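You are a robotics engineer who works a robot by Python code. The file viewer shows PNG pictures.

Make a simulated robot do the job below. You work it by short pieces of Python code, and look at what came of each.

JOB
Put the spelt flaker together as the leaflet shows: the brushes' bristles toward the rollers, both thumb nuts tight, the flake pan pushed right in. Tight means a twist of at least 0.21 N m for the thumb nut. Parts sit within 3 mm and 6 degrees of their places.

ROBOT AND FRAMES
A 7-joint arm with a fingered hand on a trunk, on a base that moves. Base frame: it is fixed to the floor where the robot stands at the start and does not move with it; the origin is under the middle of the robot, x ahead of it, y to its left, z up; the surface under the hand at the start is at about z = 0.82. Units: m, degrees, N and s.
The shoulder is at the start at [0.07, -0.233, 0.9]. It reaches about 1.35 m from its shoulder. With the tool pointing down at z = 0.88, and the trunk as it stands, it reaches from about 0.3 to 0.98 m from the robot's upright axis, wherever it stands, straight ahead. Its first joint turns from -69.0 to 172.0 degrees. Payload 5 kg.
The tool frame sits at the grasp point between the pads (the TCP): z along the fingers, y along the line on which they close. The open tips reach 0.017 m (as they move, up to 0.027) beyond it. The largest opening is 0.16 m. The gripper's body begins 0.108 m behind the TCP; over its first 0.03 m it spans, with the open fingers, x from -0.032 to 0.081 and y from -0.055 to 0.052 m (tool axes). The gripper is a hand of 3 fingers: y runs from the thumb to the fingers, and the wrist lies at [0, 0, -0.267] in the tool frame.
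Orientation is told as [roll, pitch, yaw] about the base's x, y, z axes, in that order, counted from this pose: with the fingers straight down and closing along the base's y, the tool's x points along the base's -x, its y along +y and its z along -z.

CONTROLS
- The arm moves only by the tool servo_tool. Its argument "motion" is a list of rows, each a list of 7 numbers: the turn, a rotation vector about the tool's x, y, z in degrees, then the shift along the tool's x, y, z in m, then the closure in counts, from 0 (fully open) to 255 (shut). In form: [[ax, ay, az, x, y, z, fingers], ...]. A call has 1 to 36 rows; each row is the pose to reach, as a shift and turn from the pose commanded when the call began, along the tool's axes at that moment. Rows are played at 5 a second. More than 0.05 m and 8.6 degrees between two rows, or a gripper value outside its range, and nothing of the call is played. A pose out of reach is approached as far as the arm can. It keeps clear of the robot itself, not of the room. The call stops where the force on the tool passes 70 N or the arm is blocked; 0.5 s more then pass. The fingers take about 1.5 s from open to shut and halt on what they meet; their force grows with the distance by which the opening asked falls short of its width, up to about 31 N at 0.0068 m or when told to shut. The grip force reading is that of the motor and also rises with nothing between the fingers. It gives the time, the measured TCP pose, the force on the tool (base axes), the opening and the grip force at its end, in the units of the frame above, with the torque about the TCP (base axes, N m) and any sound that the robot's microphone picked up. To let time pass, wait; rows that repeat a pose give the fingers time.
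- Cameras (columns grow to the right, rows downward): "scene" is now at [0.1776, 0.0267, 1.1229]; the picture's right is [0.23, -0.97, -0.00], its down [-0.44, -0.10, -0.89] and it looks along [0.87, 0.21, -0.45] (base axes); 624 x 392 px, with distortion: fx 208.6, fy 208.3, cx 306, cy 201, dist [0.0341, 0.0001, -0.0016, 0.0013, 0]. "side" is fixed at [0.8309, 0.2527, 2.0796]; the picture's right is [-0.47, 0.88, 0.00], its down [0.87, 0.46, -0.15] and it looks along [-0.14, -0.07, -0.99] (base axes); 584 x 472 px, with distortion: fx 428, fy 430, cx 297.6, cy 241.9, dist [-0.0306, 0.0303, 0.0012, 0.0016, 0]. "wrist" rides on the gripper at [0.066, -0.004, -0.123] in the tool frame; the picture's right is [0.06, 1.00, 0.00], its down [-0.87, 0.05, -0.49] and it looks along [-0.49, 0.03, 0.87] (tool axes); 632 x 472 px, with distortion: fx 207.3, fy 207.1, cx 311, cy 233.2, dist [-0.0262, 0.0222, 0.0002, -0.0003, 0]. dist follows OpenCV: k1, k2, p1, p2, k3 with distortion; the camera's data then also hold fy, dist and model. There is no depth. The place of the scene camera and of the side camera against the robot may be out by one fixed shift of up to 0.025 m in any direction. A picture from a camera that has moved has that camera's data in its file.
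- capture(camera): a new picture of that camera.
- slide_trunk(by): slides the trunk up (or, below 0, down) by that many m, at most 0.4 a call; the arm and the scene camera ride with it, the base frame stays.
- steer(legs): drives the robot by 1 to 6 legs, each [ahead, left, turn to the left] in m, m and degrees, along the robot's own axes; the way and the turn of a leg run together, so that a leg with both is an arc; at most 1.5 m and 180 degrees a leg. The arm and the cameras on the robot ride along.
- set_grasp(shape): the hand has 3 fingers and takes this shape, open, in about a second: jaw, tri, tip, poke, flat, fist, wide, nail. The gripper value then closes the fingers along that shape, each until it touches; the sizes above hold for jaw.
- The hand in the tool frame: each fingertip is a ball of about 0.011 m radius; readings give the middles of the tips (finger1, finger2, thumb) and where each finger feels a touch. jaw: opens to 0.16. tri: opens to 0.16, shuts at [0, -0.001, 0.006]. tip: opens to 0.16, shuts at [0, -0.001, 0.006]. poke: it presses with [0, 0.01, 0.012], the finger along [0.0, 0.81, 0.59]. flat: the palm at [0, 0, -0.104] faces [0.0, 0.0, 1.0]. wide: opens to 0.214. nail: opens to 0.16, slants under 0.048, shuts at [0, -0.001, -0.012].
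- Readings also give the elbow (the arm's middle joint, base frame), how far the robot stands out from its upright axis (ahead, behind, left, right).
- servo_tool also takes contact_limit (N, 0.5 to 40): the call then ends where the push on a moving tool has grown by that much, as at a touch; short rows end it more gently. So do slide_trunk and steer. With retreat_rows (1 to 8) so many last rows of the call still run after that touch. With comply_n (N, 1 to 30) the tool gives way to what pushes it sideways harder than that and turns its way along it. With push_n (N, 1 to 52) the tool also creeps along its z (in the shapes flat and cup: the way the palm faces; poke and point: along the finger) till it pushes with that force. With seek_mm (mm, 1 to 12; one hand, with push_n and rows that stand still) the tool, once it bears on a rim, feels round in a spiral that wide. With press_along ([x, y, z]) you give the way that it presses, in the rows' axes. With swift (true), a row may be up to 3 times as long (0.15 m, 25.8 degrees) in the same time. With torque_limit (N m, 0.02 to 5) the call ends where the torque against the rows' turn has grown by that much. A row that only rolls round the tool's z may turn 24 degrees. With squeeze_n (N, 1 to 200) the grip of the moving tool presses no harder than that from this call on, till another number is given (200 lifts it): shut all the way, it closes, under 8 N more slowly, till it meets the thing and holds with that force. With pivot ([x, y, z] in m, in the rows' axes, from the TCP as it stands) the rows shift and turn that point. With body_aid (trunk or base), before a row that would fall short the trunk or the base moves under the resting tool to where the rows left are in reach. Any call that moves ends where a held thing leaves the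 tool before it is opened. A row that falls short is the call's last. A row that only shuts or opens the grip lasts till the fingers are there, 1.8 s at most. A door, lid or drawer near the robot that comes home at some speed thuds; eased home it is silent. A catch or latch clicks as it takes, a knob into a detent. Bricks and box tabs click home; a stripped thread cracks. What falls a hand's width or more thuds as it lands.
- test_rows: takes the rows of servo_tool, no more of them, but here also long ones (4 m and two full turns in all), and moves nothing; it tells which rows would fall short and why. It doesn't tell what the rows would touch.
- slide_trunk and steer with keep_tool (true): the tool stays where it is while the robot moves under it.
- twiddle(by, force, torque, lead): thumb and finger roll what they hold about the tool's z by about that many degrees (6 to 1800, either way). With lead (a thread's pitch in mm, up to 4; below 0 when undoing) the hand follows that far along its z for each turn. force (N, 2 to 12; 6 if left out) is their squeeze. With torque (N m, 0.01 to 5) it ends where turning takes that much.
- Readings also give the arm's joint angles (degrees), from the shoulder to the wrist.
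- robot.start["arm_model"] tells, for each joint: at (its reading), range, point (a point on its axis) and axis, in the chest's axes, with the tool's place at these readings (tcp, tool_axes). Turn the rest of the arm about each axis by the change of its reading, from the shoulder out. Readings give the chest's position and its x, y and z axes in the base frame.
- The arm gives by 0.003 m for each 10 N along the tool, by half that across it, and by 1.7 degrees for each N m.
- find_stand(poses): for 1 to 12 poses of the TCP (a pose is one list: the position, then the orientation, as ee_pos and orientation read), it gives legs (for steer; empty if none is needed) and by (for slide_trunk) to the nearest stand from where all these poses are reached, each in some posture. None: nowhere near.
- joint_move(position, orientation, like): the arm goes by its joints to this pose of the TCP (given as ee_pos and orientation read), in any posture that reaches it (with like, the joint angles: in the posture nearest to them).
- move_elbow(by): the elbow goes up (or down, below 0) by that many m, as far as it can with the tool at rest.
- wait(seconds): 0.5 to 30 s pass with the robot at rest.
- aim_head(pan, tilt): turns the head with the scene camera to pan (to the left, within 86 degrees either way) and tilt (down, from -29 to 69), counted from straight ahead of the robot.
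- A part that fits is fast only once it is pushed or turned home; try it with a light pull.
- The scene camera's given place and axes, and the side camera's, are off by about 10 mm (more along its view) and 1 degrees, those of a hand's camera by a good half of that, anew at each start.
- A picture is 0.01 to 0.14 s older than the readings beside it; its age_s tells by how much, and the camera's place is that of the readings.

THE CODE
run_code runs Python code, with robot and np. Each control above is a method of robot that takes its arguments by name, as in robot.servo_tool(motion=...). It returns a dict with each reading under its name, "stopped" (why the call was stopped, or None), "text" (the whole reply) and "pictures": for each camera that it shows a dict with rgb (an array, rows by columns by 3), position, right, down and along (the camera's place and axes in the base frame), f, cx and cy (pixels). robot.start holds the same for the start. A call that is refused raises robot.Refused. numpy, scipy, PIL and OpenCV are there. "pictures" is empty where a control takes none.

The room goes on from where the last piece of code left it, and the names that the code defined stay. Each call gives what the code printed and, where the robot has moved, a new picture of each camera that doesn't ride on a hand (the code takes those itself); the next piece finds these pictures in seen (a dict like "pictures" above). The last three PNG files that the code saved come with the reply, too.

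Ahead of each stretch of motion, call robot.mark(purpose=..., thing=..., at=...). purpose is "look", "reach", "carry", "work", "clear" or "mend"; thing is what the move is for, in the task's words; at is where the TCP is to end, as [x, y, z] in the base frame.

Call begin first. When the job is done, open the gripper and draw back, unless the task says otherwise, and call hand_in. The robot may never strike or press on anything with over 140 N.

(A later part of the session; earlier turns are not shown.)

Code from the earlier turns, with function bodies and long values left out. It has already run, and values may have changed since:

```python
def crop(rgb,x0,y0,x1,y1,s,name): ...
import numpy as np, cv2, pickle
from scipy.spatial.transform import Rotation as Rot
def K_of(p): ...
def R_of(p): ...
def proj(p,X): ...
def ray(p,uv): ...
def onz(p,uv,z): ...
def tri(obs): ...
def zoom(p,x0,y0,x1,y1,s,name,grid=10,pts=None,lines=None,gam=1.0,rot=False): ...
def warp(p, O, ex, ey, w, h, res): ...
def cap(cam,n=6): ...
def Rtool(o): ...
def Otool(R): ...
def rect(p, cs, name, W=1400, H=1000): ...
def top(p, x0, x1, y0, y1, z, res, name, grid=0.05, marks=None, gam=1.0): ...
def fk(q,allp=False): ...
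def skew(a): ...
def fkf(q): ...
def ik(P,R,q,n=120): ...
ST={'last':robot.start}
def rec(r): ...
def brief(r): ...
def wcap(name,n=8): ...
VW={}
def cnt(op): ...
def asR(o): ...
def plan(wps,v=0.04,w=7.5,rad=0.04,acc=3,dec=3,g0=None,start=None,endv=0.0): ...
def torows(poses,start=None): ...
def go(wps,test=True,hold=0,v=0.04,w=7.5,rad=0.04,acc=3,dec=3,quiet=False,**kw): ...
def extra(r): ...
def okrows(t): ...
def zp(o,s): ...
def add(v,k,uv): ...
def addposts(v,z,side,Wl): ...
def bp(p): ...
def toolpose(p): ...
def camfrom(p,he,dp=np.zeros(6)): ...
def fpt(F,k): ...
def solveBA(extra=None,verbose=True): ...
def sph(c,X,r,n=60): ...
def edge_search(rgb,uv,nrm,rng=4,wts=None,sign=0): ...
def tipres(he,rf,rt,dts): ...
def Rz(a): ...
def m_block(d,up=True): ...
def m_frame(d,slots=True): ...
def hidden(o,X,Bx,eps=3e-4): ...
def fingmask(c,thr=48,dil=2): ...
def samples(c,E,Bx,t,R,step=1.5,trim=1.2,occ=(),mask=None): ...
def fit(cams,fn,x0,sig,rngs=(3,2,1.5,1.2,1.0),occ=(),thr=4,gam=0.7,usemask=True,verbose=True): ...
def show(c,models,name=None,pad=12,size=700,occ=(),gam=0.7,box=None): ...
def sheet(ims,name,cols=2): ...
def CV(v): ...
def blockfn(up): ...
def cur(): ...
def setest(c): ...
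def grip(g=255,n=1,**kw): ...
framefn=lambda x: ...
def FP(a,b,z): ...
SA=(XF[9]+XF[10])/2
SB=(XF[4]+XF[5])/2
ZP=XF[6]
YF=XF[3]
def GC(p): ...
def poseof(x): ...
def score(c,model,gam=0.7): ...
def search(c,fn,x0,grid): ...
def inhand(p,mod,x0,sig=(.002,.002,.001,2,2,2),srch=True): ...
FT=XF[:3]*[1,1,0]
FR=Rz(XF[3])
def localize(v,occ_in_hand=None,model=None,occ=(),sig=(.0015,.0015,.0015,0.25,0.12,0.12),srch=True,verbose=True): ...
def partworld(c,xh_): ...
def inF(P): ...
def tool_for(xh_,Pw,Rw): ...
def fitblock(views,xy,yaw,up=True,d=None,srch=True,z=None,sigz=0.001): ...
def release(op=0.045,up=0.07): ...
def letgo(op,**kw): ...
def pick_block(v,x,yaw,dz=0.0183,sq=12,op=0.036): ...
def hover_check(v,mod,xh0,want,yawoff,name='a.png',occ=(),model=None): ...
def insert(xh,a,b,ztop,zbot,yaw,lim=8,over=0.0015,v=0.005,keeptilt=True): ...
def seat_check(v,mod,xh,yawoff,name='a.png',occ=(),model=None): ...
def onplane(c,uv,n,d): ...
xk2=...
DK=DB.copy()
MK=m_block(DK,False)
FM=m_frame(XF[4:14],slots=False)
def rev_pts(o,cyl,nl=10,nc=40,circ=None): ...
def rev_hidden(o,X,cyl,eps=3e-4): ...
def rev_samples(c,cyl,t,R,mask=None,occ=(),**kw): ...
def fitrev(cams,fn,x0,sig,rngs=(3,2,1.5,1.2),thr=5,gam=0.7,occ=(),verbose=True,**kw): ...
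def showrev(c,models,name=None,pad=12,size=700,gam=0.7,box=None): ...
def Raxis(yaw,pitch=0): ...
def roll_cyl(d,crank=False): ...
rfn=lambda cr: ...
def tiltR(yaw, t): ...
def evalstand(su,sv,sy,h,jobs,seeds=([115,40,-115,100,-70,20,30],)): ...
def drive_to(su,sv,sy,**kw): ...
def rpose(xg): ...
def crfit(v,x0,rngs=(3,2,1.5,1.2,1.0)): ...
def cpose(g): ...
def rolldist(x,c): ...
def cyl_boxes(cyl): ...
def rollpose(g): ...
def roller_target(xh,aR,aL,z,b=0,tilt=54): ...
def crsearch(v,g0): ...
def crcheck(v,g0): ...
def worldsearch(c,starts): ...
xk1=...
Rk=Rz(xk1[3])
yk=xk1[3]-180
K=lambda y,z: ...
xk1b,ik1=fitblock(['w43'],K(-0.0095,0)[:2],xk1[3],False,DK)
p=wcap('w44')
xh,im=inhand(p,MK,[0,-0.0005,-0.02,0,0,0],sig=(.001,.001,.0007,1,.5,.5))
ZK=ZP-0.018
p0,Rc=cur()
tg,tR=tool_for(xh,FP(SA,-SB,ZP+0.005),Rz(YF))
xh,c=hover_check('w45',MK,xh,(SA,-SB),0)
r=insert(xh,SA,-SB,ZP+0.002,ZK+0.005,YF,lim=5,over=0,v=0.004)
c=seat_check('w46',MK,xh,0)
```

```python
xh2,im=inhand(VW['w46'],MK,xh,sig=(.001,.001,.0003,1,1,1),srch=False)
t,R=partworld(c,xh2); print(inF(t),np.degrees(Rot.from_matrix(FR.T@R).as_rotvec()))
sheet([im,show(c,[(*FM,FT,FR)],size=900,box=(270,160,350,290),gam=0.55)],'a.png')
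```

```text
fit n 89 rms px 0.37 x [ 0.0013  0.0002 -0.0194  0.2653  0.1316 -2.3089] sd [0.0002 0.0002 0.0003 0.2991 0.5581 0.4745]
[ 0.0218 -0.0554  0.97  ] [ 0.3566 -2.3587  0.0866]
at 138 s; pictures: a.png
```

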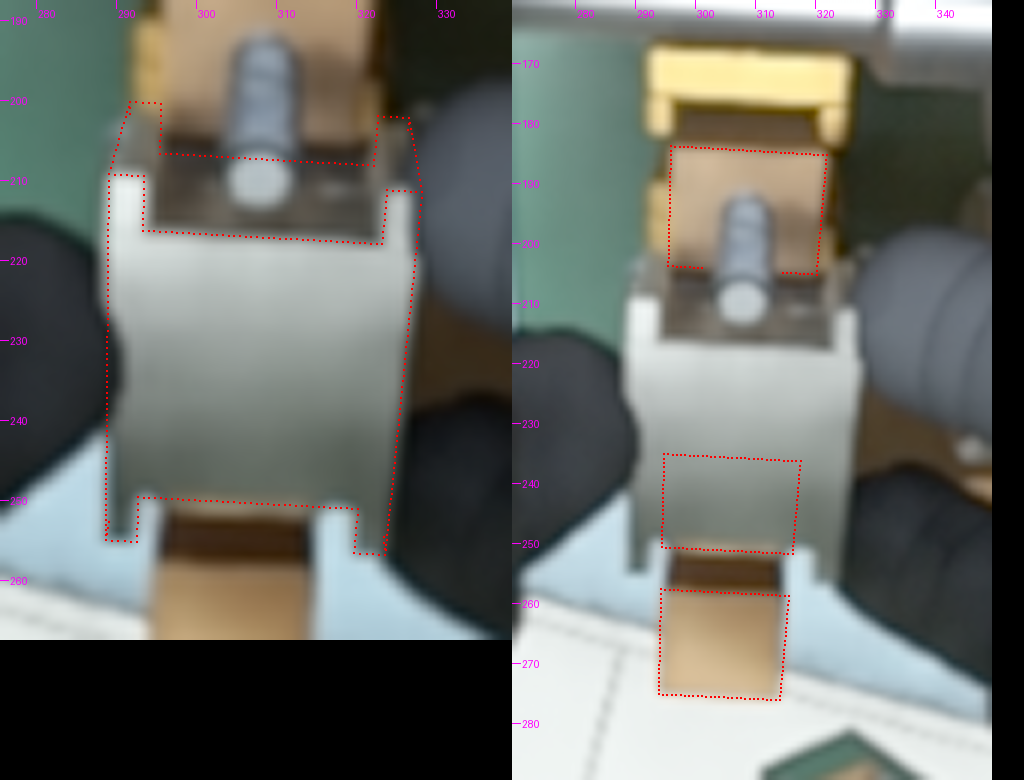

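```python
xh=xh2.copy(); xh[5]=-1.8; xh[0]=0.0011; setest(c)
r=insert(xh,SA,-SB,ZP+0.0012,ZK+0.005,YF,lim=5,over=0,v=0.004,keeptilt=False)
c=seat_check('w47',MK,xh,0)
```

```text
t 138.6 pos [0.5551, 0.1381, 0.9894] ori [0.3, 1.6, 20.0] F [0.6, -1.6, 1.5] M [-0.02, -0.03, 0.03] open 0.0215 grip 10.0 stop: stopped in row 3: the force on the tool changed by as much as was asked; the commanded pose now lies on the row's line, as far along as the tool got
    fingertips: [[0.0145, 0.0207, 0.0058], [-0.0146, 0.0209, 0.0065], [0.0, -0.0225, 0.0057]]
    touch: [[0.0148, 0.0119, 0.0063], [-0.0146, 0.0126, 0.0059], [-0.0001, -0.013, 0.0057]]
    joint angles: [130.5, 20.7, -123.9, 98.9, -67.4, 35.6, 64.0]
    joints allow a turn about the tool's z of: [110.0, -240.0]
    stopped in row 3: the force on the tool changed by as much as was asked; the commanded pose now lies on the row's line, as far along as the tool got
F in frame [ 0.0167 -1.7087  1.5   ]
fit n 476 rms px 0.36 x [-0.0004  0.0005  0.0005  0.0683  0.1705 -0.0162] sd [0.     0.0001 0.0001 0.0211 0.0928 0.0601]
part in frame [ 0.0206 -0.0549  0.9701] [ 0.2935 -0.1518  0.212 ]
None origin 265 165 scale 6 (u=x0+X/s-.5)
at 139 s; pictures: scene, side, a.png
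```

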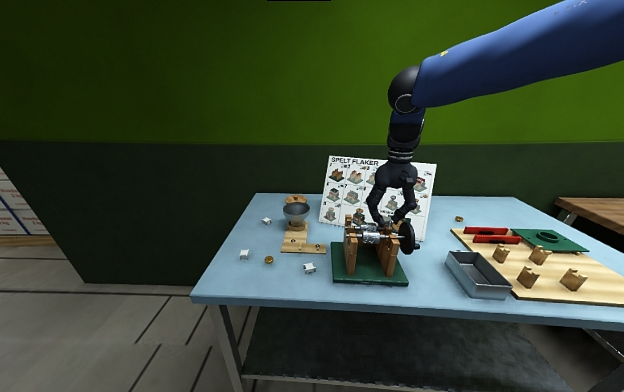

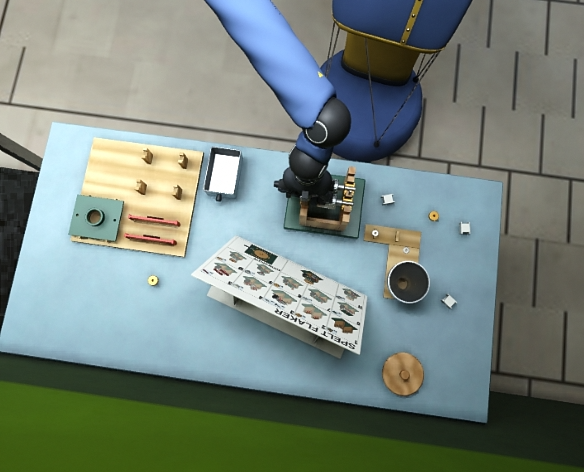

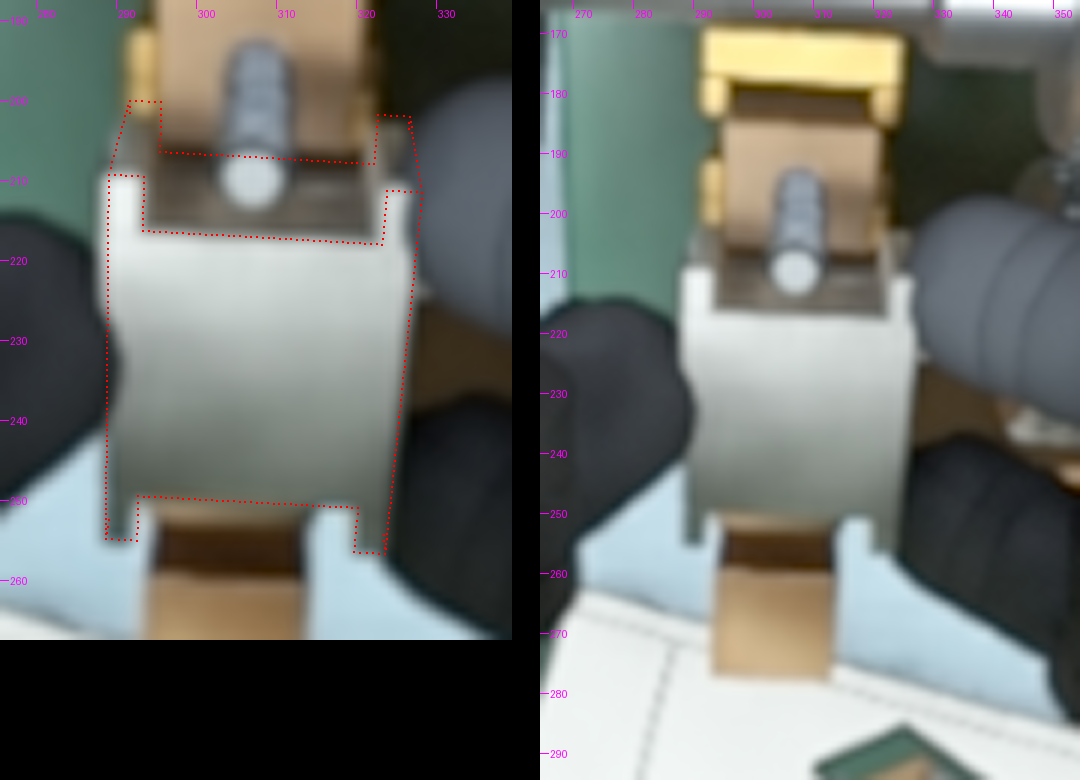

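```python
xh,im=inhand(VW['w47'],MK,xh,sig=(.001,.001,.0003,1,1,1),srch=False); t,R=partworld(c,xh); print(inF(t))
p0,Rc=cur(); d=FR@np.array([0,-0.0012,0])
r=go([(p0+[0,0,0.0015],Rc),(p0+d+[0,0,0.0015],Rc)],v=0.002,acc=1,dec=1,rad=0)
xh,c=hover_check('w48',MK,xh,(SA,-SB),0)
```

```text
fit n 95 rms px 0.46 x [ 0.0002 -0.0002 -0.0183  0.4465 -0.3641 -1.0155] sd [0.0003 0.0002 0.0005 0.3106 0.6276 0.472 ]
[ 0.0198 -0.0552  0.9712]
t 139.6 pos [0.5539, 0.1376, 0.9923] ori [-0.1, 2.1, 19.9] F [0.1, -0.3, 0.2] M [-0.06, 0.01, 0.01] open 0.0218 grip 10.0 stop: None
    fingertips: [[0.0145, 0.0207, 0.0058], [-0.0146, 0.0209, 0.0065], [0.0, -0.0225, 0.0057]]
    touch: [[0.0156, 0.012, 0.0058], [-0.0151, 0.0119, 0.0063], [-0.0002, -0.0132, 0.0051]]
    joint angles: [130.6, 20.4, -124.1, 98.4, -68.0, 36.2, 63.4]
    joints allow a turn about the tool's z of: [110.0, -240.0]
fit n 93 rms px 0.40 x [-0.0008 -0.0002 -0.0178  0.4711 -0.544   0.6426] sd [0.0003 0.0001 0.0004 0.2812 0.4396 0.4326]
fit n 470 rms px 0.38 x [-0.0013  0.0005  0.0012  0.0302  0.0479 -0.0009] sd [0.     0.0001 0.0001 0.0218 0.0833 0.0591]
D [ 0.0013 -0.0005 -0.0012 -0.0008  0.     -0.0005] part in frame [ 0.0188 -0.0568  0.973 ] [-0.6375  2.7488  0.384 ] want (np.float64(0.020574303723100675), np.float64(-0.056227428340840824))
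at 140 s; pictures: scene, side, a.png
```

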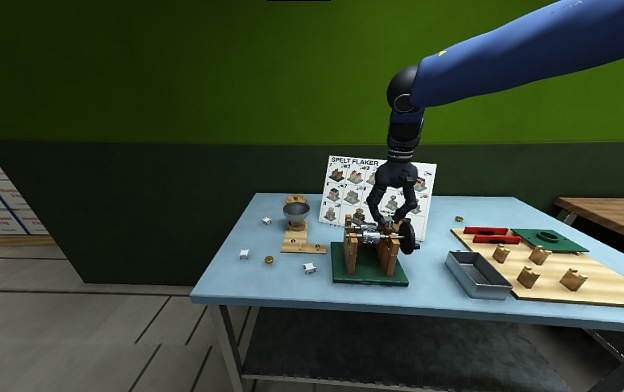

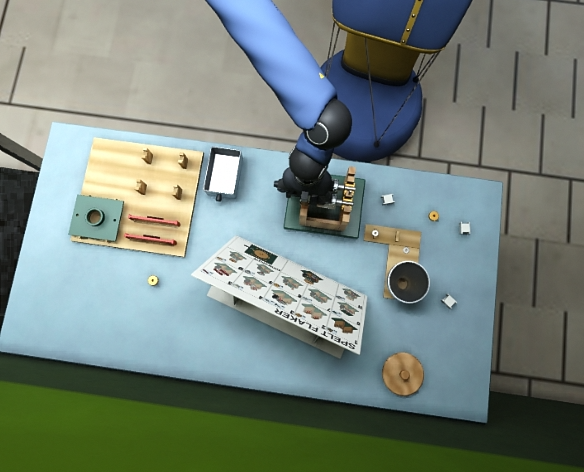

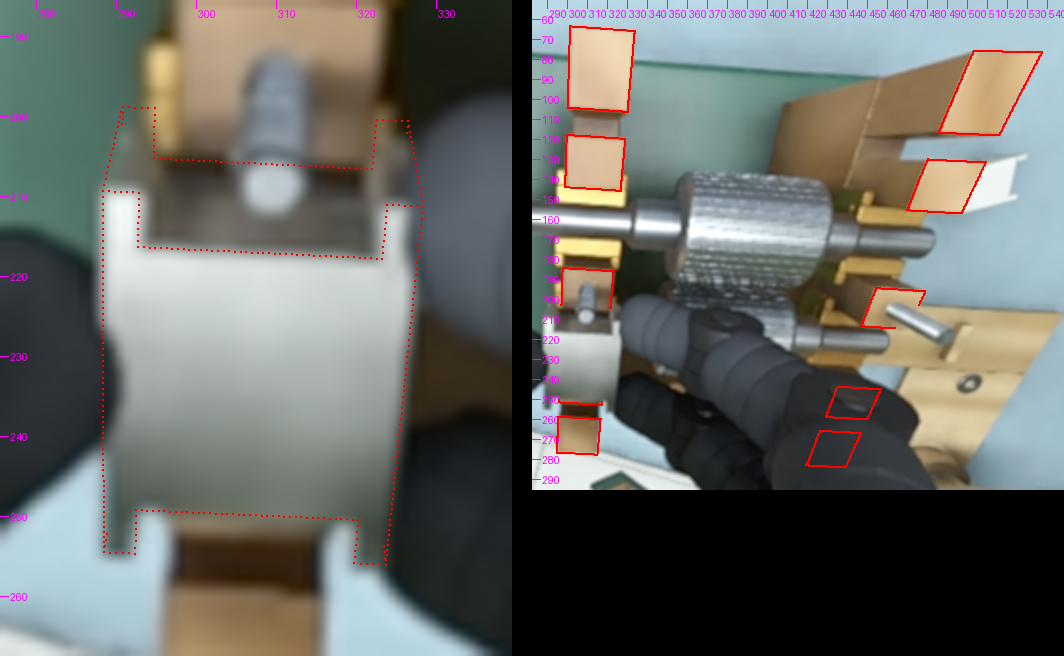

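```python
def capfit(v,z,x0=(0.0005,0,0,0),mod=None):
    mod=mod or MK; E=mod[0]; top=(E[:,:,2]>0.017).all(1)
    return inhand(VW[v],(E[top],mod[1]),[x0[0],x0[1],z,x0[3],0,0],sig=(.001,.001,0,1,0,0),srch=False)
for v in ('w44','w45','w46','w47','w48'):
    xq,im=capfit(v,-0.020)
    if v!='w44': t,R=partworld(CV(v),xq); print('   ',v,inF(t))
xh=xq; setest(CV('w48'))
tp,tR=tool_for(xh,FP(SA,-SB,ZP+0.003),Rz(YF))
r=go([(tp,tR)],v=0.003,w=1.5,acc=1,dec=1)
p=wcap('w49'); xh,im=capfit('w49',-0.020); c,oc=localize('w49',(MK,xh)); setest(c); t,R=partworld(c,xh); print(inF(t),np.degrees(Rot.from_matrix(FR.T@R).as_rotvec())); im.save('a.png')
```

```text
fit n 61 rms px 0.19 x [ 0.001   0.0004 -0.02   -0.0266  0.      0.    ] sd [0.0001 0.0001 0.     0.3121 0.     0.    ]
fit n 67 rms px 0.32 x [ 0.0009  0.0006 -0.02    0.1834  0.      0.    ] sd [0.0001 0.0001 0.     0.3302 0.     0.    ]
    w45 [ 0.0206 -0.0591  0.9726]
fit n 65 rms px 0.29 x [ 0.0006  0.0002 -0.02    0.1219  0.      0.    ] sd [0.0001 0.0001 0.     0.3176 0.     0.    ]
    w46 [ 0.0212 -0.0554  0.9694]
fit n 66 rms px 0.43 x [ 0.0007 -0.0001 -0.02    0.3124  0.      0.    ] sd [0.0001 0.0001 0.     0.3289 0.     0.    ]
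    w47 [ 0.0202 -0.0552  0.9695]
fit n 62 rms px 0.33 x [ 0.0007 -0.0001 -0.02    0.4403  0.      0.    ] sd [0.0001 0.0001 0.     0.325  0.     0.    ]
    w48 [ 0.0202 -0.0567  0.9707]
t 140.6 pos [0.5546, 0.1382, 0.9929] ori [0.2, -0.1, 19.5] F [0.4, -1.2, 0.1] M [-0.04, 0.02, -0.01] open 0.0218 grip 10.2 stop: None
    fingertips: [[0.0145, 0.0207, 0.0058], [-0.0146, 0.0209, 0.0065], [0.0, -0.0225, 0.0057]]
    touch: [[0.0156, 0.0122, 0.0054], [-0.0151, 0.0111, 0.0057], [0.0002, -0.0127, 0.0053]]
    joint angles: [130.8, 21.5, -123.3, 100.2, -67.1, 33.7, 65.3]
    joints allow a turn about the tool's z of: [110.0, -240.0]
fit n 70 rms px 0.46 x [ 0.0008 -0.     -0.02    0.3234  0.      0.    ] sd [0.0001 0.0001 0.     0.3256 0.     0.    ]
fit n 476 rms px 0.37 x [-0.0007  0.0003  0.0005  0.0294  0.3059  0.0479] sd [0.     0.0001 0.0001 0.0212 0.099  0.0626]
[ 0.0207 -0.0557  0.9721] [-0.0992 -0.0811 -0.2072]
at 141 s; pictures: scene, side, a.png
```

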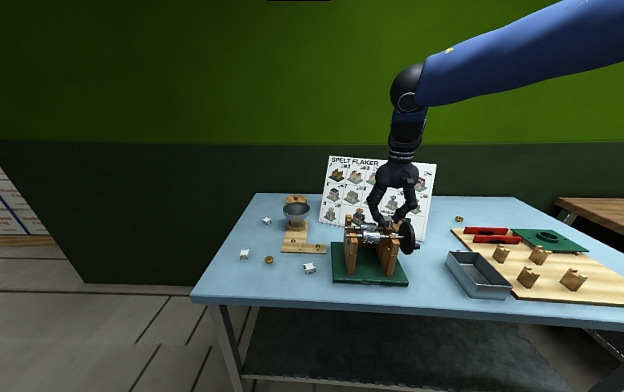

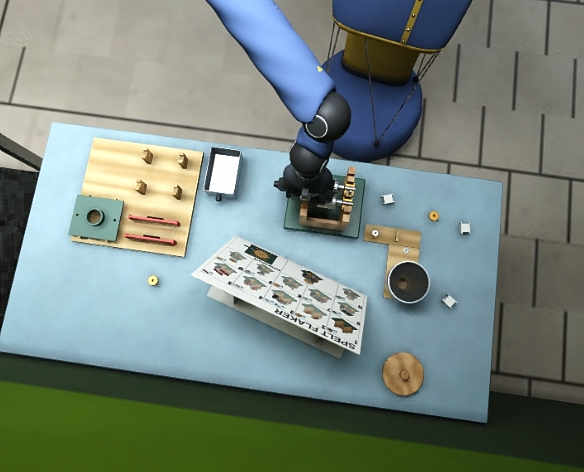

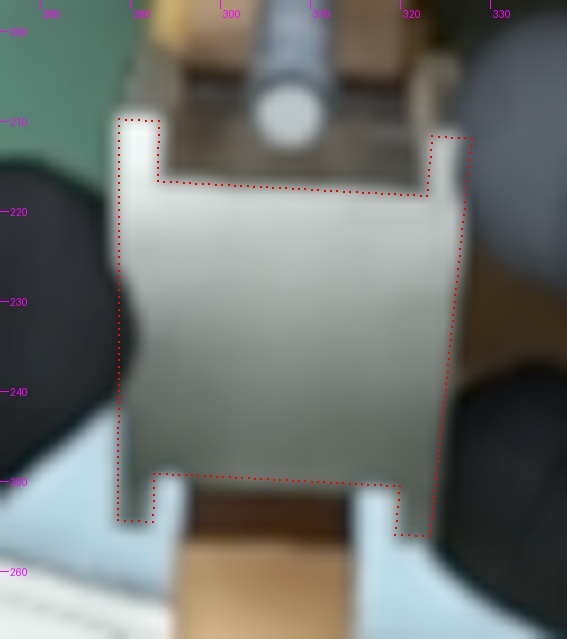

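```python
SB=0.0566; xh[1]=-0.0002
r=insert(xh,SA,-SB,ZP+0.002,ZK+0.006,YF,lim=5,over=0,v=0.004)
c=seat_check('w50',MK,xh,0)
```

```text
t 141.8 pos [0.5545, 0.1361, 0.9879] ori [0.1, -0.1, 19.7] F [-0.2, 0.6, 2.0] M [0.05, -0.01, 0.0] open 0.0209 grip 10.4 stop: stopped in row 4: the force on the tool changed by as much as was asked; the commanded pose now lies on the row's line, as far along as the tool got
    fingertips: [[0.0145, 0.0207, 0.0058], [-0.0152, 0.0207, 0.0069], [0.0003, -0.0218, 0.0027]]
    touch: [[0.0151, 0.0126, 0.0064], [-0.0143, 0.0138, 0.0071], [-0.0004, -0.0115, 0.0041]]
    joint angles: [130.5, 21.7, -123.2, 100.4, -67.1, 33.4, 65.4]
    joints allow a turn about the tool's z of: [110.0, -240.0]
    stopped in row 4: the force on the tool changed by as much as was asked; the commanded pose now lies on the row's line, as far along as the tool got
F in frame [0.0172 0.6322 2.    ]
fit n 484 rms px 0.37 x [-0.0003  0.0004  0.0002  0.1525  0.1017 -0.0042] sd [0.     0.0001 0.0001 0.0204 0.0853 0.0555]
part in frame [ 0.02   -0.0573  0.9682] [ 0.0711 -0.0506 -0.1915]
None origin 265 165 scale 6 (u=x0+X/s-.5)
at 142 s; pictures: scene, side, a.png
```

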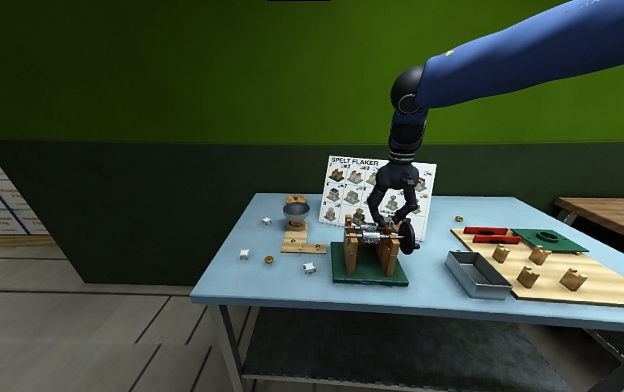

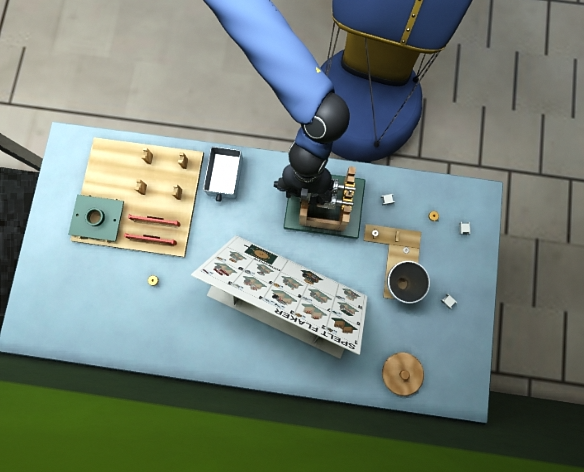

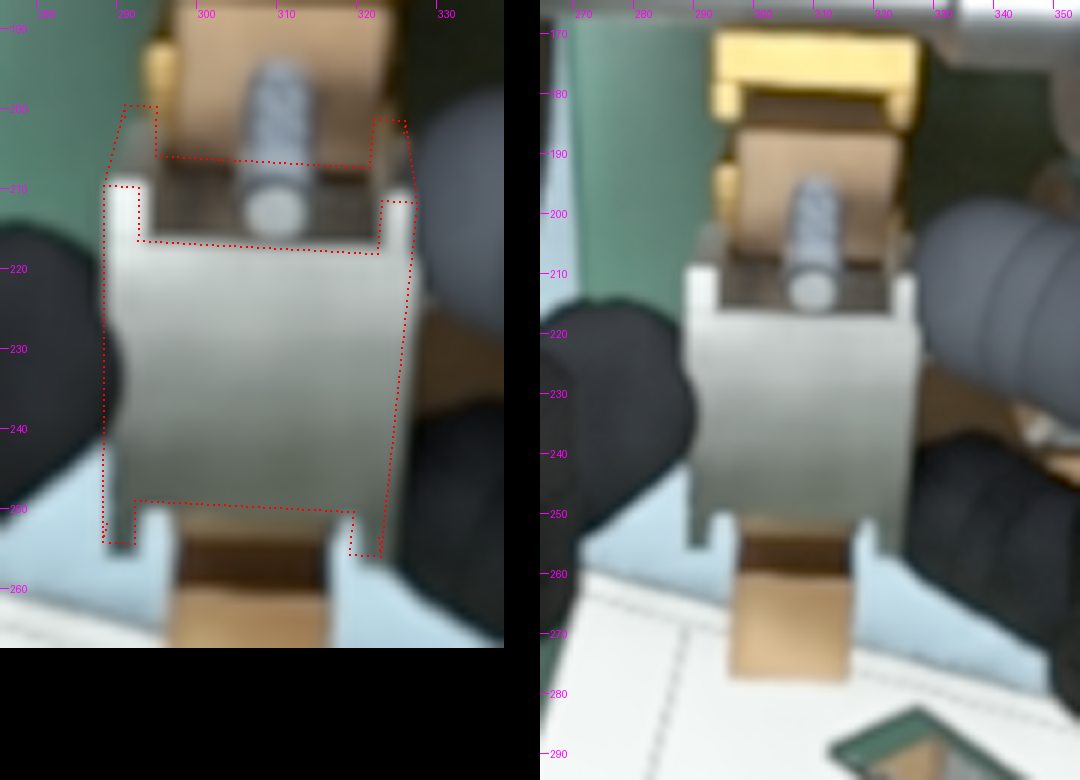

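```python
ims=[]
for v in ('w46','w47','w50'):
    c_=CV(v); E=FM[0]; sel=(np.abs(E[:,:,0])<0.05).all(1)&(E[:,:,1]<0).all(1)
    ims.append(show(c_,[(E[sel],FM[1][:0],FT,FR)],size=960,box=(283,182,331,262),gam=0.55))
sheet(ims,'a.png',3)
for v in ('w46','w47','w50'):
    E=MK[0]; top=(E[:,:,2]>0.017).all(1)
    xq,im=inhand(VW[v],(E[top],MK[1]),[0.0007,0,-0.019,0,0,0],sig=(.002,.001,0.003,1,0,0),srch=False); t,R=partworld(CV(v),xq); print(v,inF(t))
for v in ('w44','w45','w49'):
    xq,im=inhand(VW[v],(E[top],MK[1]),[0.0007,0,-0.019,0,0,0],sig=(.002,.001,0.003,1,0,0),srch=False)
```

```text
fit n 63 rms px 0.27 x [-0.      0.0002 -0.0186  0.2852  0.      0.    ] sd [0.0003 0.0001 0.0006 0.3118 0.     0.    ]
w46 [ 0.0205 -0.0554  0.9708]
fit n 65 rms px 0.33 x [-0.0008 -0.     -0.0169  0.5448  0.      0.    ] sd [0.0003 0.0001 0.0005 0.3364 0.     0.    ]
w47 [ 0.0188 -0.0551  0.9727]
fit n 61 rms px 0.40 x [-0.0012  0.0004 -0.0162  0.3197  0.      0.    ] sd [0.0003 0.0001 0.0007 0.3644 0.     0.    ]
w50 [ 0.0179 -0.0566  0.972 ]
fit n 62 rms px 0.18 x [ 0.0011  0.0004 -0.0202 -0.0551  0.      0.    ] sd [0.0003 0.0001 0.0005 0.3181 0.     0.    ]
fit n 69 rms px 0.29 x [ 0.0005  0.0006 -0.0192  0.1803  0.      0.    ] sd [0.0003 0.0001 0.0005 0.324  0.     0.    ]
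fit n 69 rms px 0.34 x [-0.0007 -0.     -0.0171  0.56    0.      0.    ] sd [0.0003 0.0001 0.0005 0.3129 0.     0.    ]
at 142 s; pictures: a.png
```

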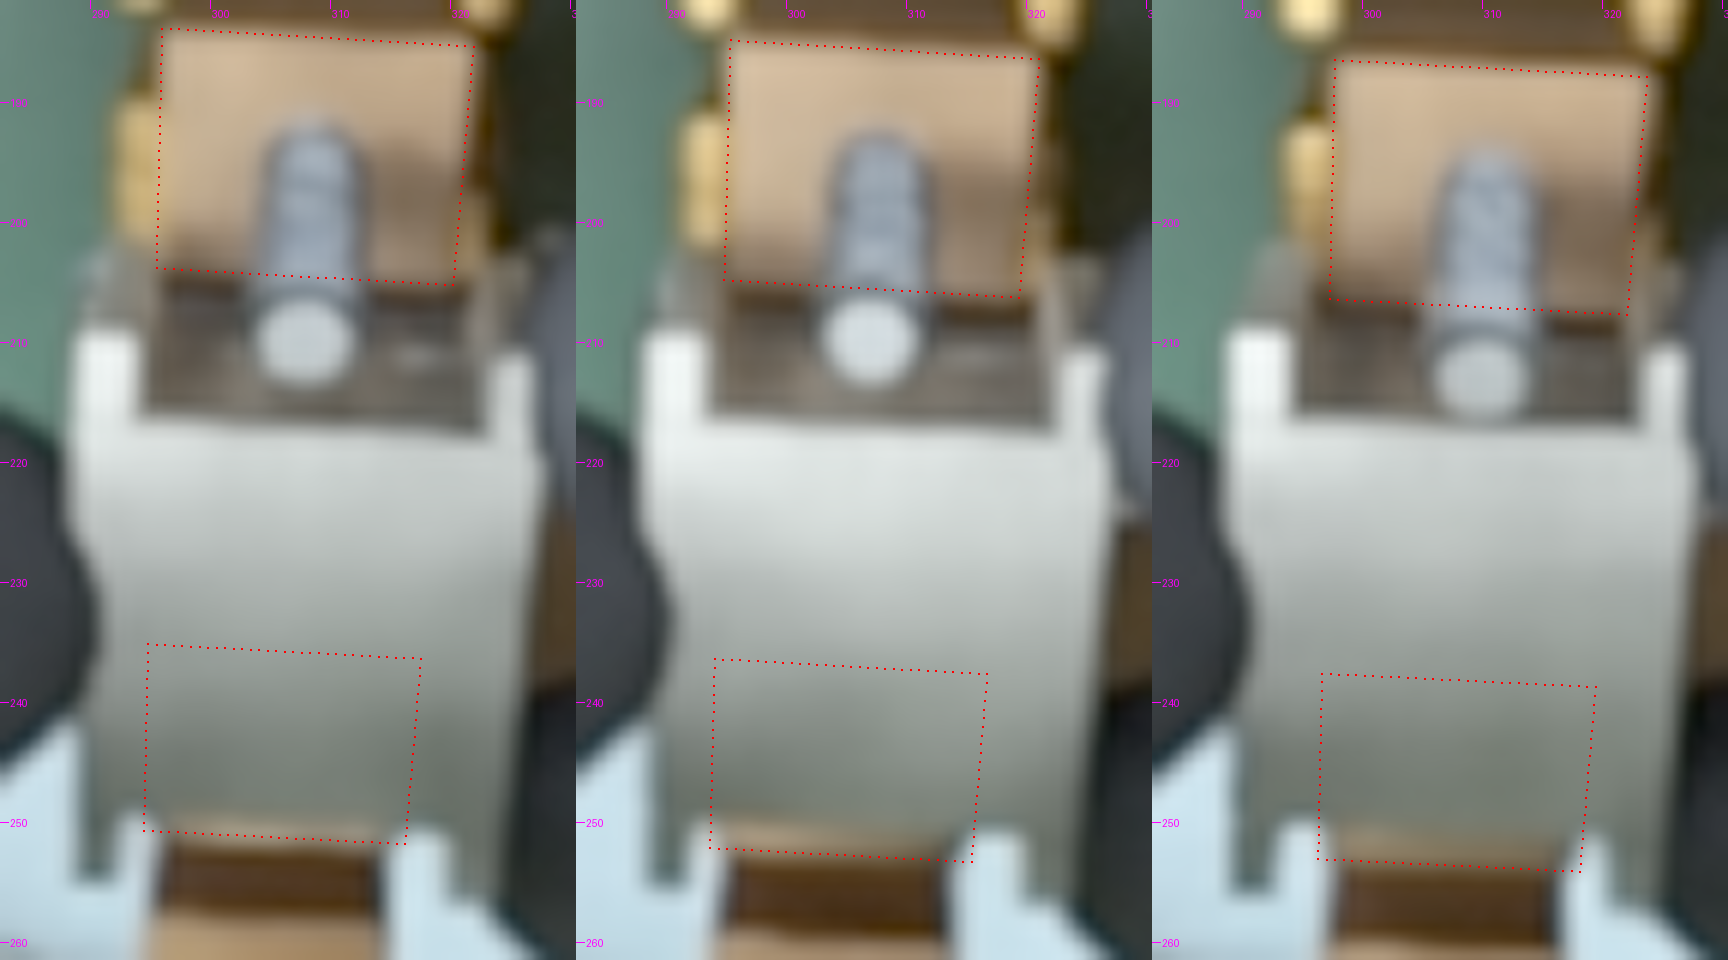

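```python
def capfit2(v,ztop,x0=(0.0005,0,0,0,0),mod=None,allE=False,sig=(.001,.001,1,1,4),verbose=True):
    mod=mod or MK; E=mod[0]; sel=(E[:,:,2]>0.017).all(1) if not allE else np.ones(len(E),bool)
    def toxh(x):
        R=poseof([0,0,0,x[2],x[3],x[4]])[1]; return np.r_[np.array([x[0],x[1],ztop])-R@np.array([0,0,0.018]),x[2],x[3],x[4]]
    g=GC(VW[v]); x=fit([g],lambda x:(E[sel],mod[1],*poseof(toxh(x))),x0,sig,rngs=(1.5,1.2,1.0),verbose=verbose)
    return toxh(x),show(g,[(*mod,*poseof(toxh(x)))],size=640,gam=0.55)
ims=[]
for v in ('w44','w45','w46','w47','w49','w50'):
    xq,im=capfit2(v,-0.0018); ims.append(im)
    if v!='w44': t,R=partworld(CV(v),xq); print('   ',v,xq,inF(t))
sheet(ims,'a.png',3)
```

```text
fit n 64 rms px 0.19 x [ 0.0009  0.0004 -0.0411 -0.2976  0.1698] sd [0.0001 0.0001 0.3371 0.7887 0.4684]
fit n 70 rms px 0.29 x [ 0.0008  0.0006  0.2514  0.833  -0.5633] sd [0.0001 0.0001 0.3473 1.0376 0.5901]
    w45 [ 0.001   0.0009 -0.0198  0.2514  0.833  -0.5633] [ 0.0208 -0.0588  0.9728]
fit n 59 rms px 0.24 x [ 0.0008  0.0002  0.1785 -0.023  -2.62  ] sd [0.0001 0.0001 0.3253 0.8892 0.8961]
    w46 [ 0.0016  0.0002 -0.0198  0.1785 -0.023  -2.62  ] [ 0.0221 -0.0554  0.9697]
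fit n 70 rms px 0.34 x [ 0.0008 -0.0002  0.7399 -0.079  -3.7494] sd [0.0001 0.0001 0.3166 0.8357 0.6671]
    w47 [ 0.002  -0.0002 -0.0198  0.7399 -0.079  -3.7494] [ 0.0215 -0.0552  0.9697]
fit n 74 rms px 0.28 x [ 0.0009 -0.      0.4713  0.325  -3.6533] sd [0.0001 0.0001 0.3315 0.8818 0.6223]
    w49 [ 0.002   0.0001 -0.0198  0.4713  0.325  -3.6533] [ 0.0219 -0.0556  0.9724]
fit n 59 rms px 0.34 x [ 0.0009  0.0004  0.6405  0.0304 -5.6684] sd [0.0001 0.0001 0.3519 0.8917 0.9059]
    w50 [ 0.0027  0.0004 -0.0197  0.6405  0.0304 -5.6684] [ 0.0218 -0.0567  0.9685]
at 142 s; pictures: a.png
```

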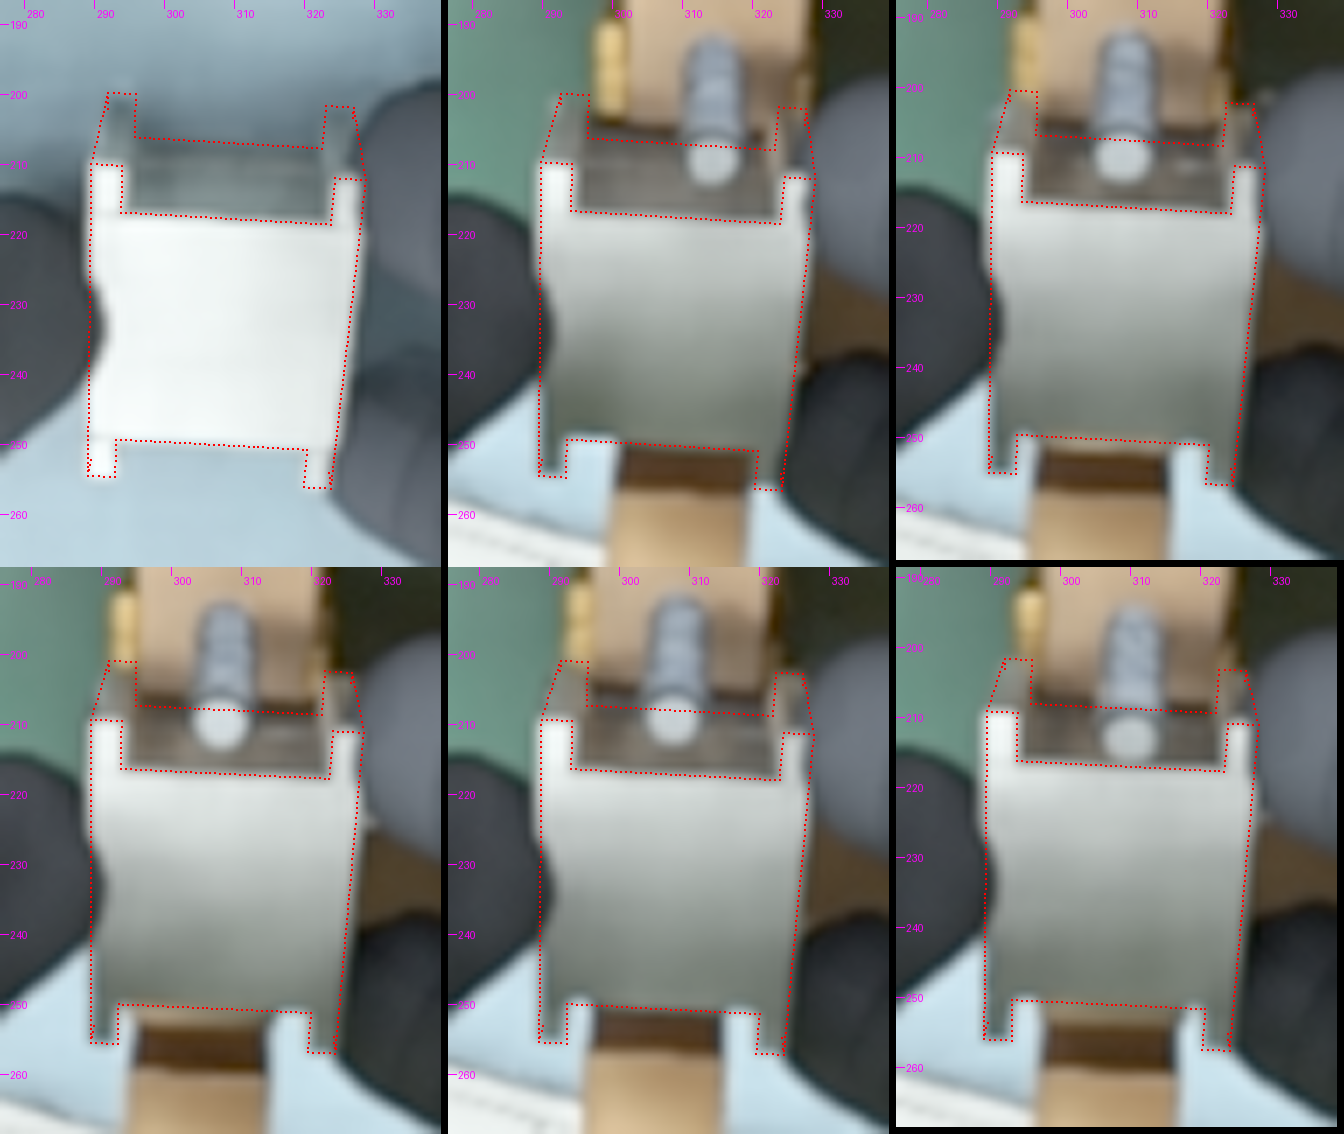

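```python
robot.mark(purpose='mend',thing='white cap into the right rear slot',at=list(FP(SA,-SB,ZK+0.026)))
xh=xq; c=CV('w50'); setest(c); t,R=partworld(c,xh)
R1=Rz(YF)@poseof([0,0,0,0,0,-4.5])[1]
wp=[tool_for(xh,FP(0.0212,-0.0565,ZP+0.0012),R),tool_for(xh,FP(0.0200,-0.0563,ZP+0.0009),R1),tool_for(xh,FP(0.0200,-0.0563,ZP-0.0005),R1),tool_for(xh,FP(0.0203,-0.0563,ZP-0.003),Rz(YF)),tool_for(xh,FP(0.0205,-0.0563,ZK+0.007),Rz(YF))]
r=go(wp,v=0.002,w=1.5,acc=1,dec=1,rad=0,contact_limit=6); print(FR.T@r['ft_force'])
p=wcap('w51'); xh,im=capfit2('w51',-0.0018,(0.0009,0.0004,0.5,0,-5)); c,oc=localize('w51',(MK,xh)); setest(c); t,R=partworld(c,xh); print(inF(t),np.degrees(Rot.from_matrix(FR.T@R).as_rotvec())); sheet([im,zoom(p,265,165,355,295,6,None,gam=0.6)],'a.png')
```

```text
t 144.2 pos [0.5554, 0.138, 0.9755] ori [-0.3, 5.6, 19.5] F [-2.1, -0.5, 0.1] M [0.0, -0.03, -0.01] open 0.0217 grip 10.0 stop: None
    fingertips: [[0.0141, 0.0214, 0.0048], [-0.0152, 0.0212, 0.0058], [-0.0004, -0.0222, 0.0046]]
    touch: [[0.0145, 0.0121, 0.0059], [-0.015, 0.0124, 0.0071], [-0.0006, -0.0131, 0.0038]]
    joint angles: [128.7, 19.0, -124.5, 96.0, -69.6, 38.6, 61.8]
    joints allow a turn about the tool's z of: [110.0, -240.0]
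[-2.1444  0.2483  0.1   ]
fit n 74 rms px 0.34 x [ 0.0009 -0.0003  0.3608  0.4504 -5.7475] sd [0.0001 0.0001 0.309  0.911  0.6394]
fit n 537 rms px 0.41 x [-0.0004  0.0004  0.0005  0.0428 -0.0559 -0.0106] sd [0.     0.     0.0001 0.0191 0.0734 0.0514]
[ 0.0215 -0.0561  0.9552] [ 0.315  -0.1701 -0.153 ]
None origin 265 165 scale 6 (u=x0+X/s-.5)
at 144 s; pictures: scene, side, a.png
```

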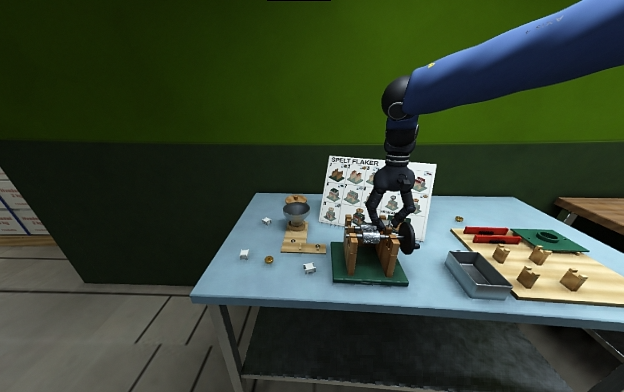

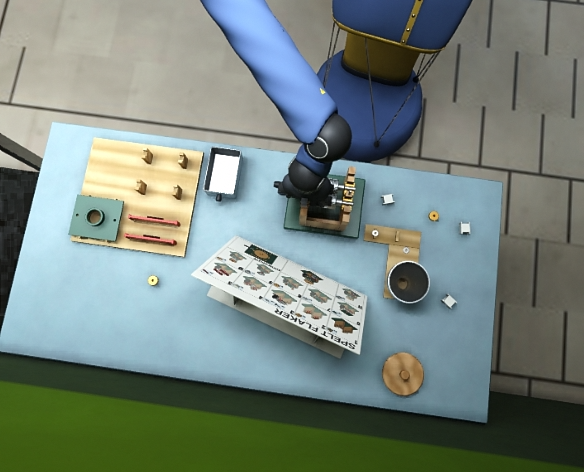

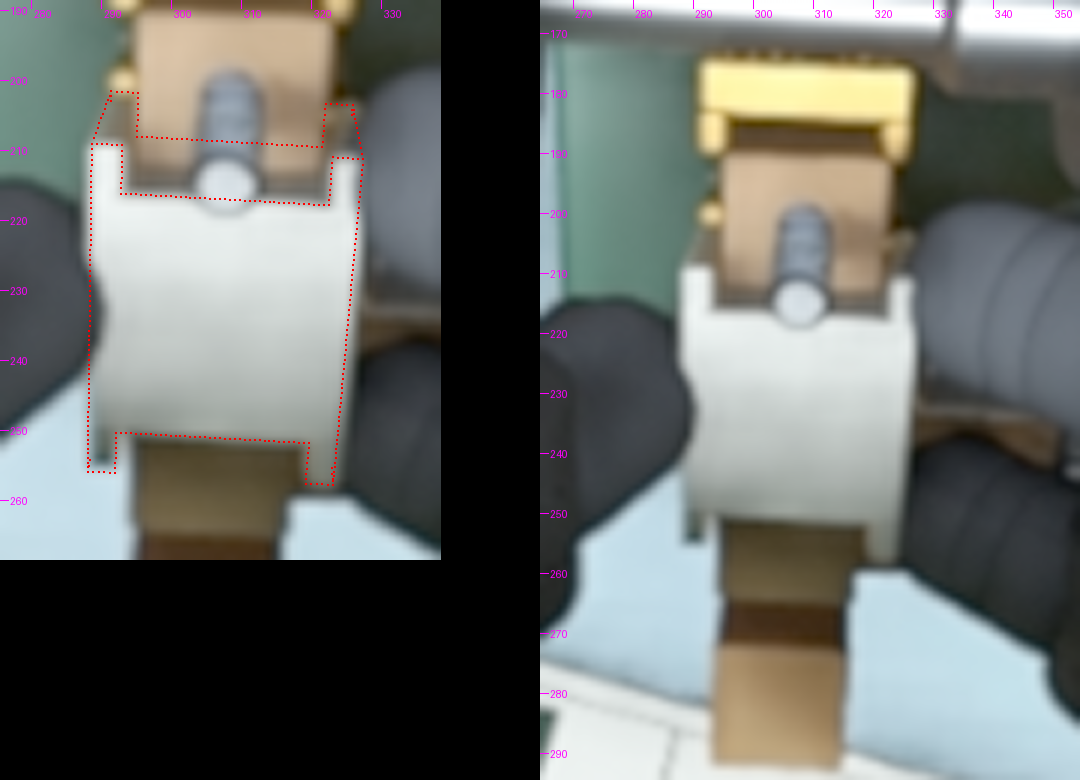

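```python
robot.mark(purpose='clear',thing='white cap',at=list(FP(SA,-SB,1.04)))
letgo(0.028)
p=wcap('w52'); c,oc=localize('w52'); setest(c)
def capworld(c,a,b,zs=(0.9504,0.953,0.956)):
    E=MK[0]; sel=(E[:,:,2]>0.017).all(1); out=[]
    for z in zs:
        fn=lambda x:(E[sel],MK[1],FP(x[0],x[1],x[2]),Rz(YF+x[3]))
        x=fit([c],fn,[a,b,z,0],[.0004,.0005,.004,1],rngs=(2,1.5,1.0),verbose=False); out.append((score(c,fn(x)),x))
    out.sort(key=lambda q:-q[0]); x=out[0][1]; print('cap at',x,'top - post top %.4f'%(x[2]+0.018-ZP)); return x,(E[sel],MK[1],FP(*x[:3]),Rz(YF+x[3]))
x,m=capworld(c,SA,-SB); sheet([show(c,[m],gam=0.55),zoom(p,265,165,355,295,6,None,gam=0.6)],'a.png')
```

```text
t 145.3 pos [0.5558, 0.1381, 0.9767] ori [-0.3, 5.5, 19.5] F [0.8, -0.3, -0.2] M [-0.01, 0.01, 0.01] open 0.0262 grip 0.0 stop: None
fit n 554 rms px 0.41 x [-0.0004  0.0006  0.0008  0.0757 -0.0714  0.0299] sd [0.     0.     0.0001 0.0188 0.0755 0.0525]
cap at [ 0.0202 -0.0564  0.9509 -0.56  ] top - post top 0.0006
None origin 265 165 scale 6 (u=x0+X/s-.5)
at 145 s; pictures: scene, side, a.png
```

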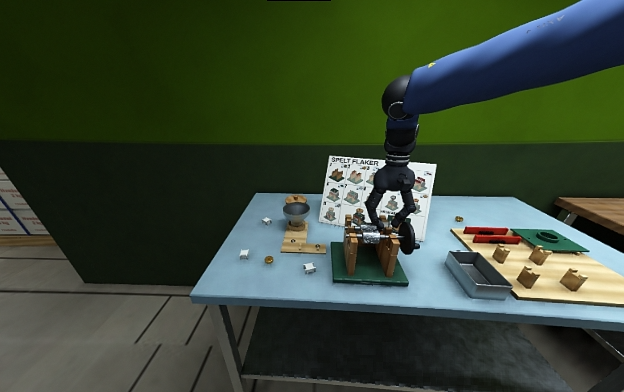

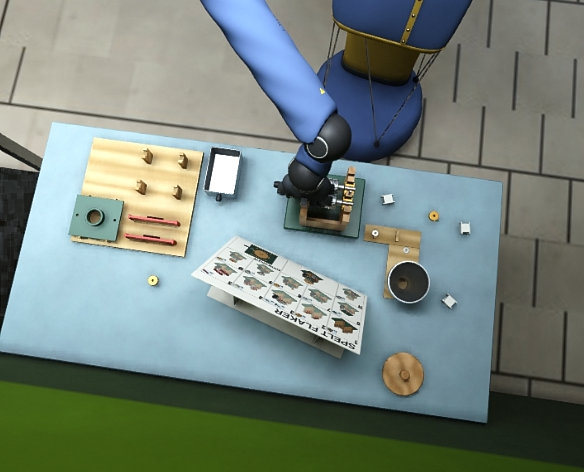

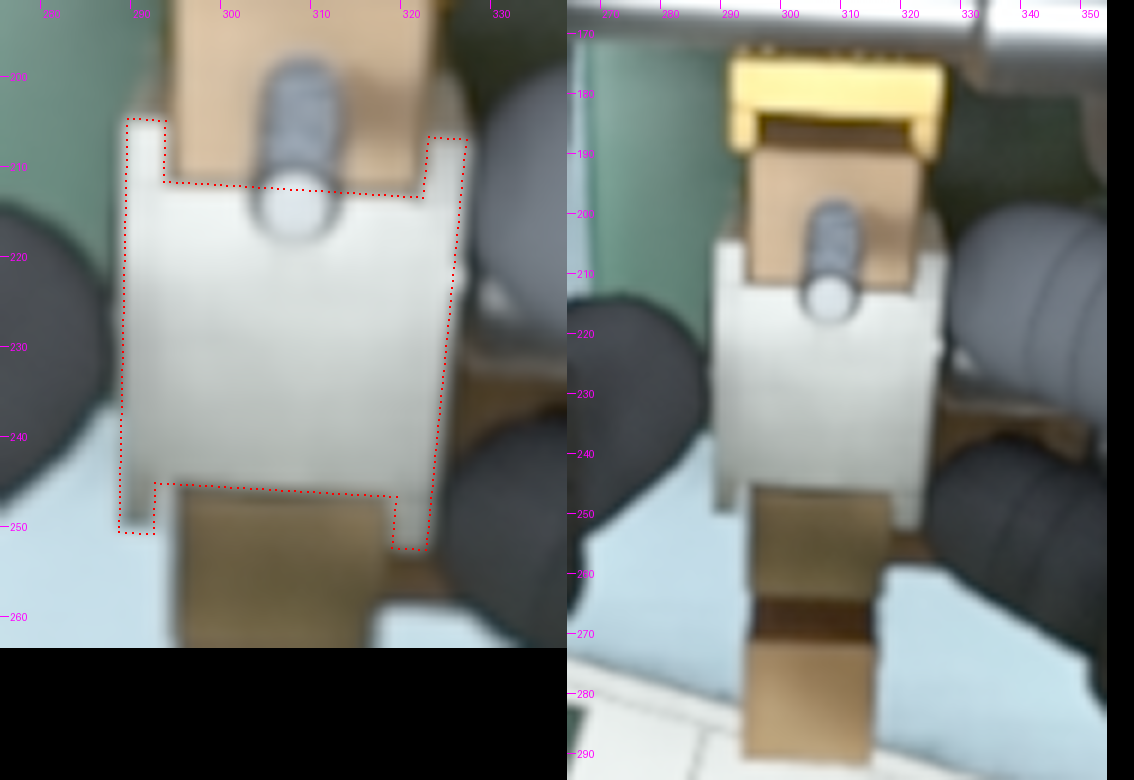

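```python
xk2=xk2[:4].copy(); xk2[2]=0.821; yk=xk2[3]-90
robot.mark(purpose='reach',thing='second white cap',at=[xk2[0],xk2[1],0.843])
p0,Rc=cur()
r=go([(p0+[0,0,0.075],Rc),(FP(-0.035,0.165,1.04),yk,cnt(0.046)),([xk2[0],xk2[1],0.93],yk),([xk2[0],xk2[1],0.878],yk)],rad=0.035)
p=wcap('w53'); xk2,ik=fitblock(['w53'],xk2[:2],xk2[3],False,DK); sheet(ik+[zoom(p,160,120,460,340,3,None,gam=0.7)],'a.png')
```

```text
t 149.3 pos [0.4165, 0.3431, 0.8783] ori [0.4, 0.1, 39.2] F [0.5, -0.3, -0.4] M [0.01, 0.04, 0.04] open 0.0453 grip 0.1 stop: None
    fingertips: [[0.0144, 0.0339, 0.0065], [-0.0147, 0.0343, 0.0069], [-0.0002, -0.0347, 0.0046]]
    joint angles: [121.9, 4.5, -115.9, 103.6, -60.0, 25.7, 70.0]
    joints allow a turn about the tool's z of: [100.0, -260.0]
fit n 127 rms px 0.30 x [  0.4172   0.3407   0.8215 128.3501] sd [0.0002 0.0002 0.0006 0.2827]
None origin 160 120 scale 3 (u=x0+X/s-.5)
at 149 s; pictures: scene, side, a.png
```

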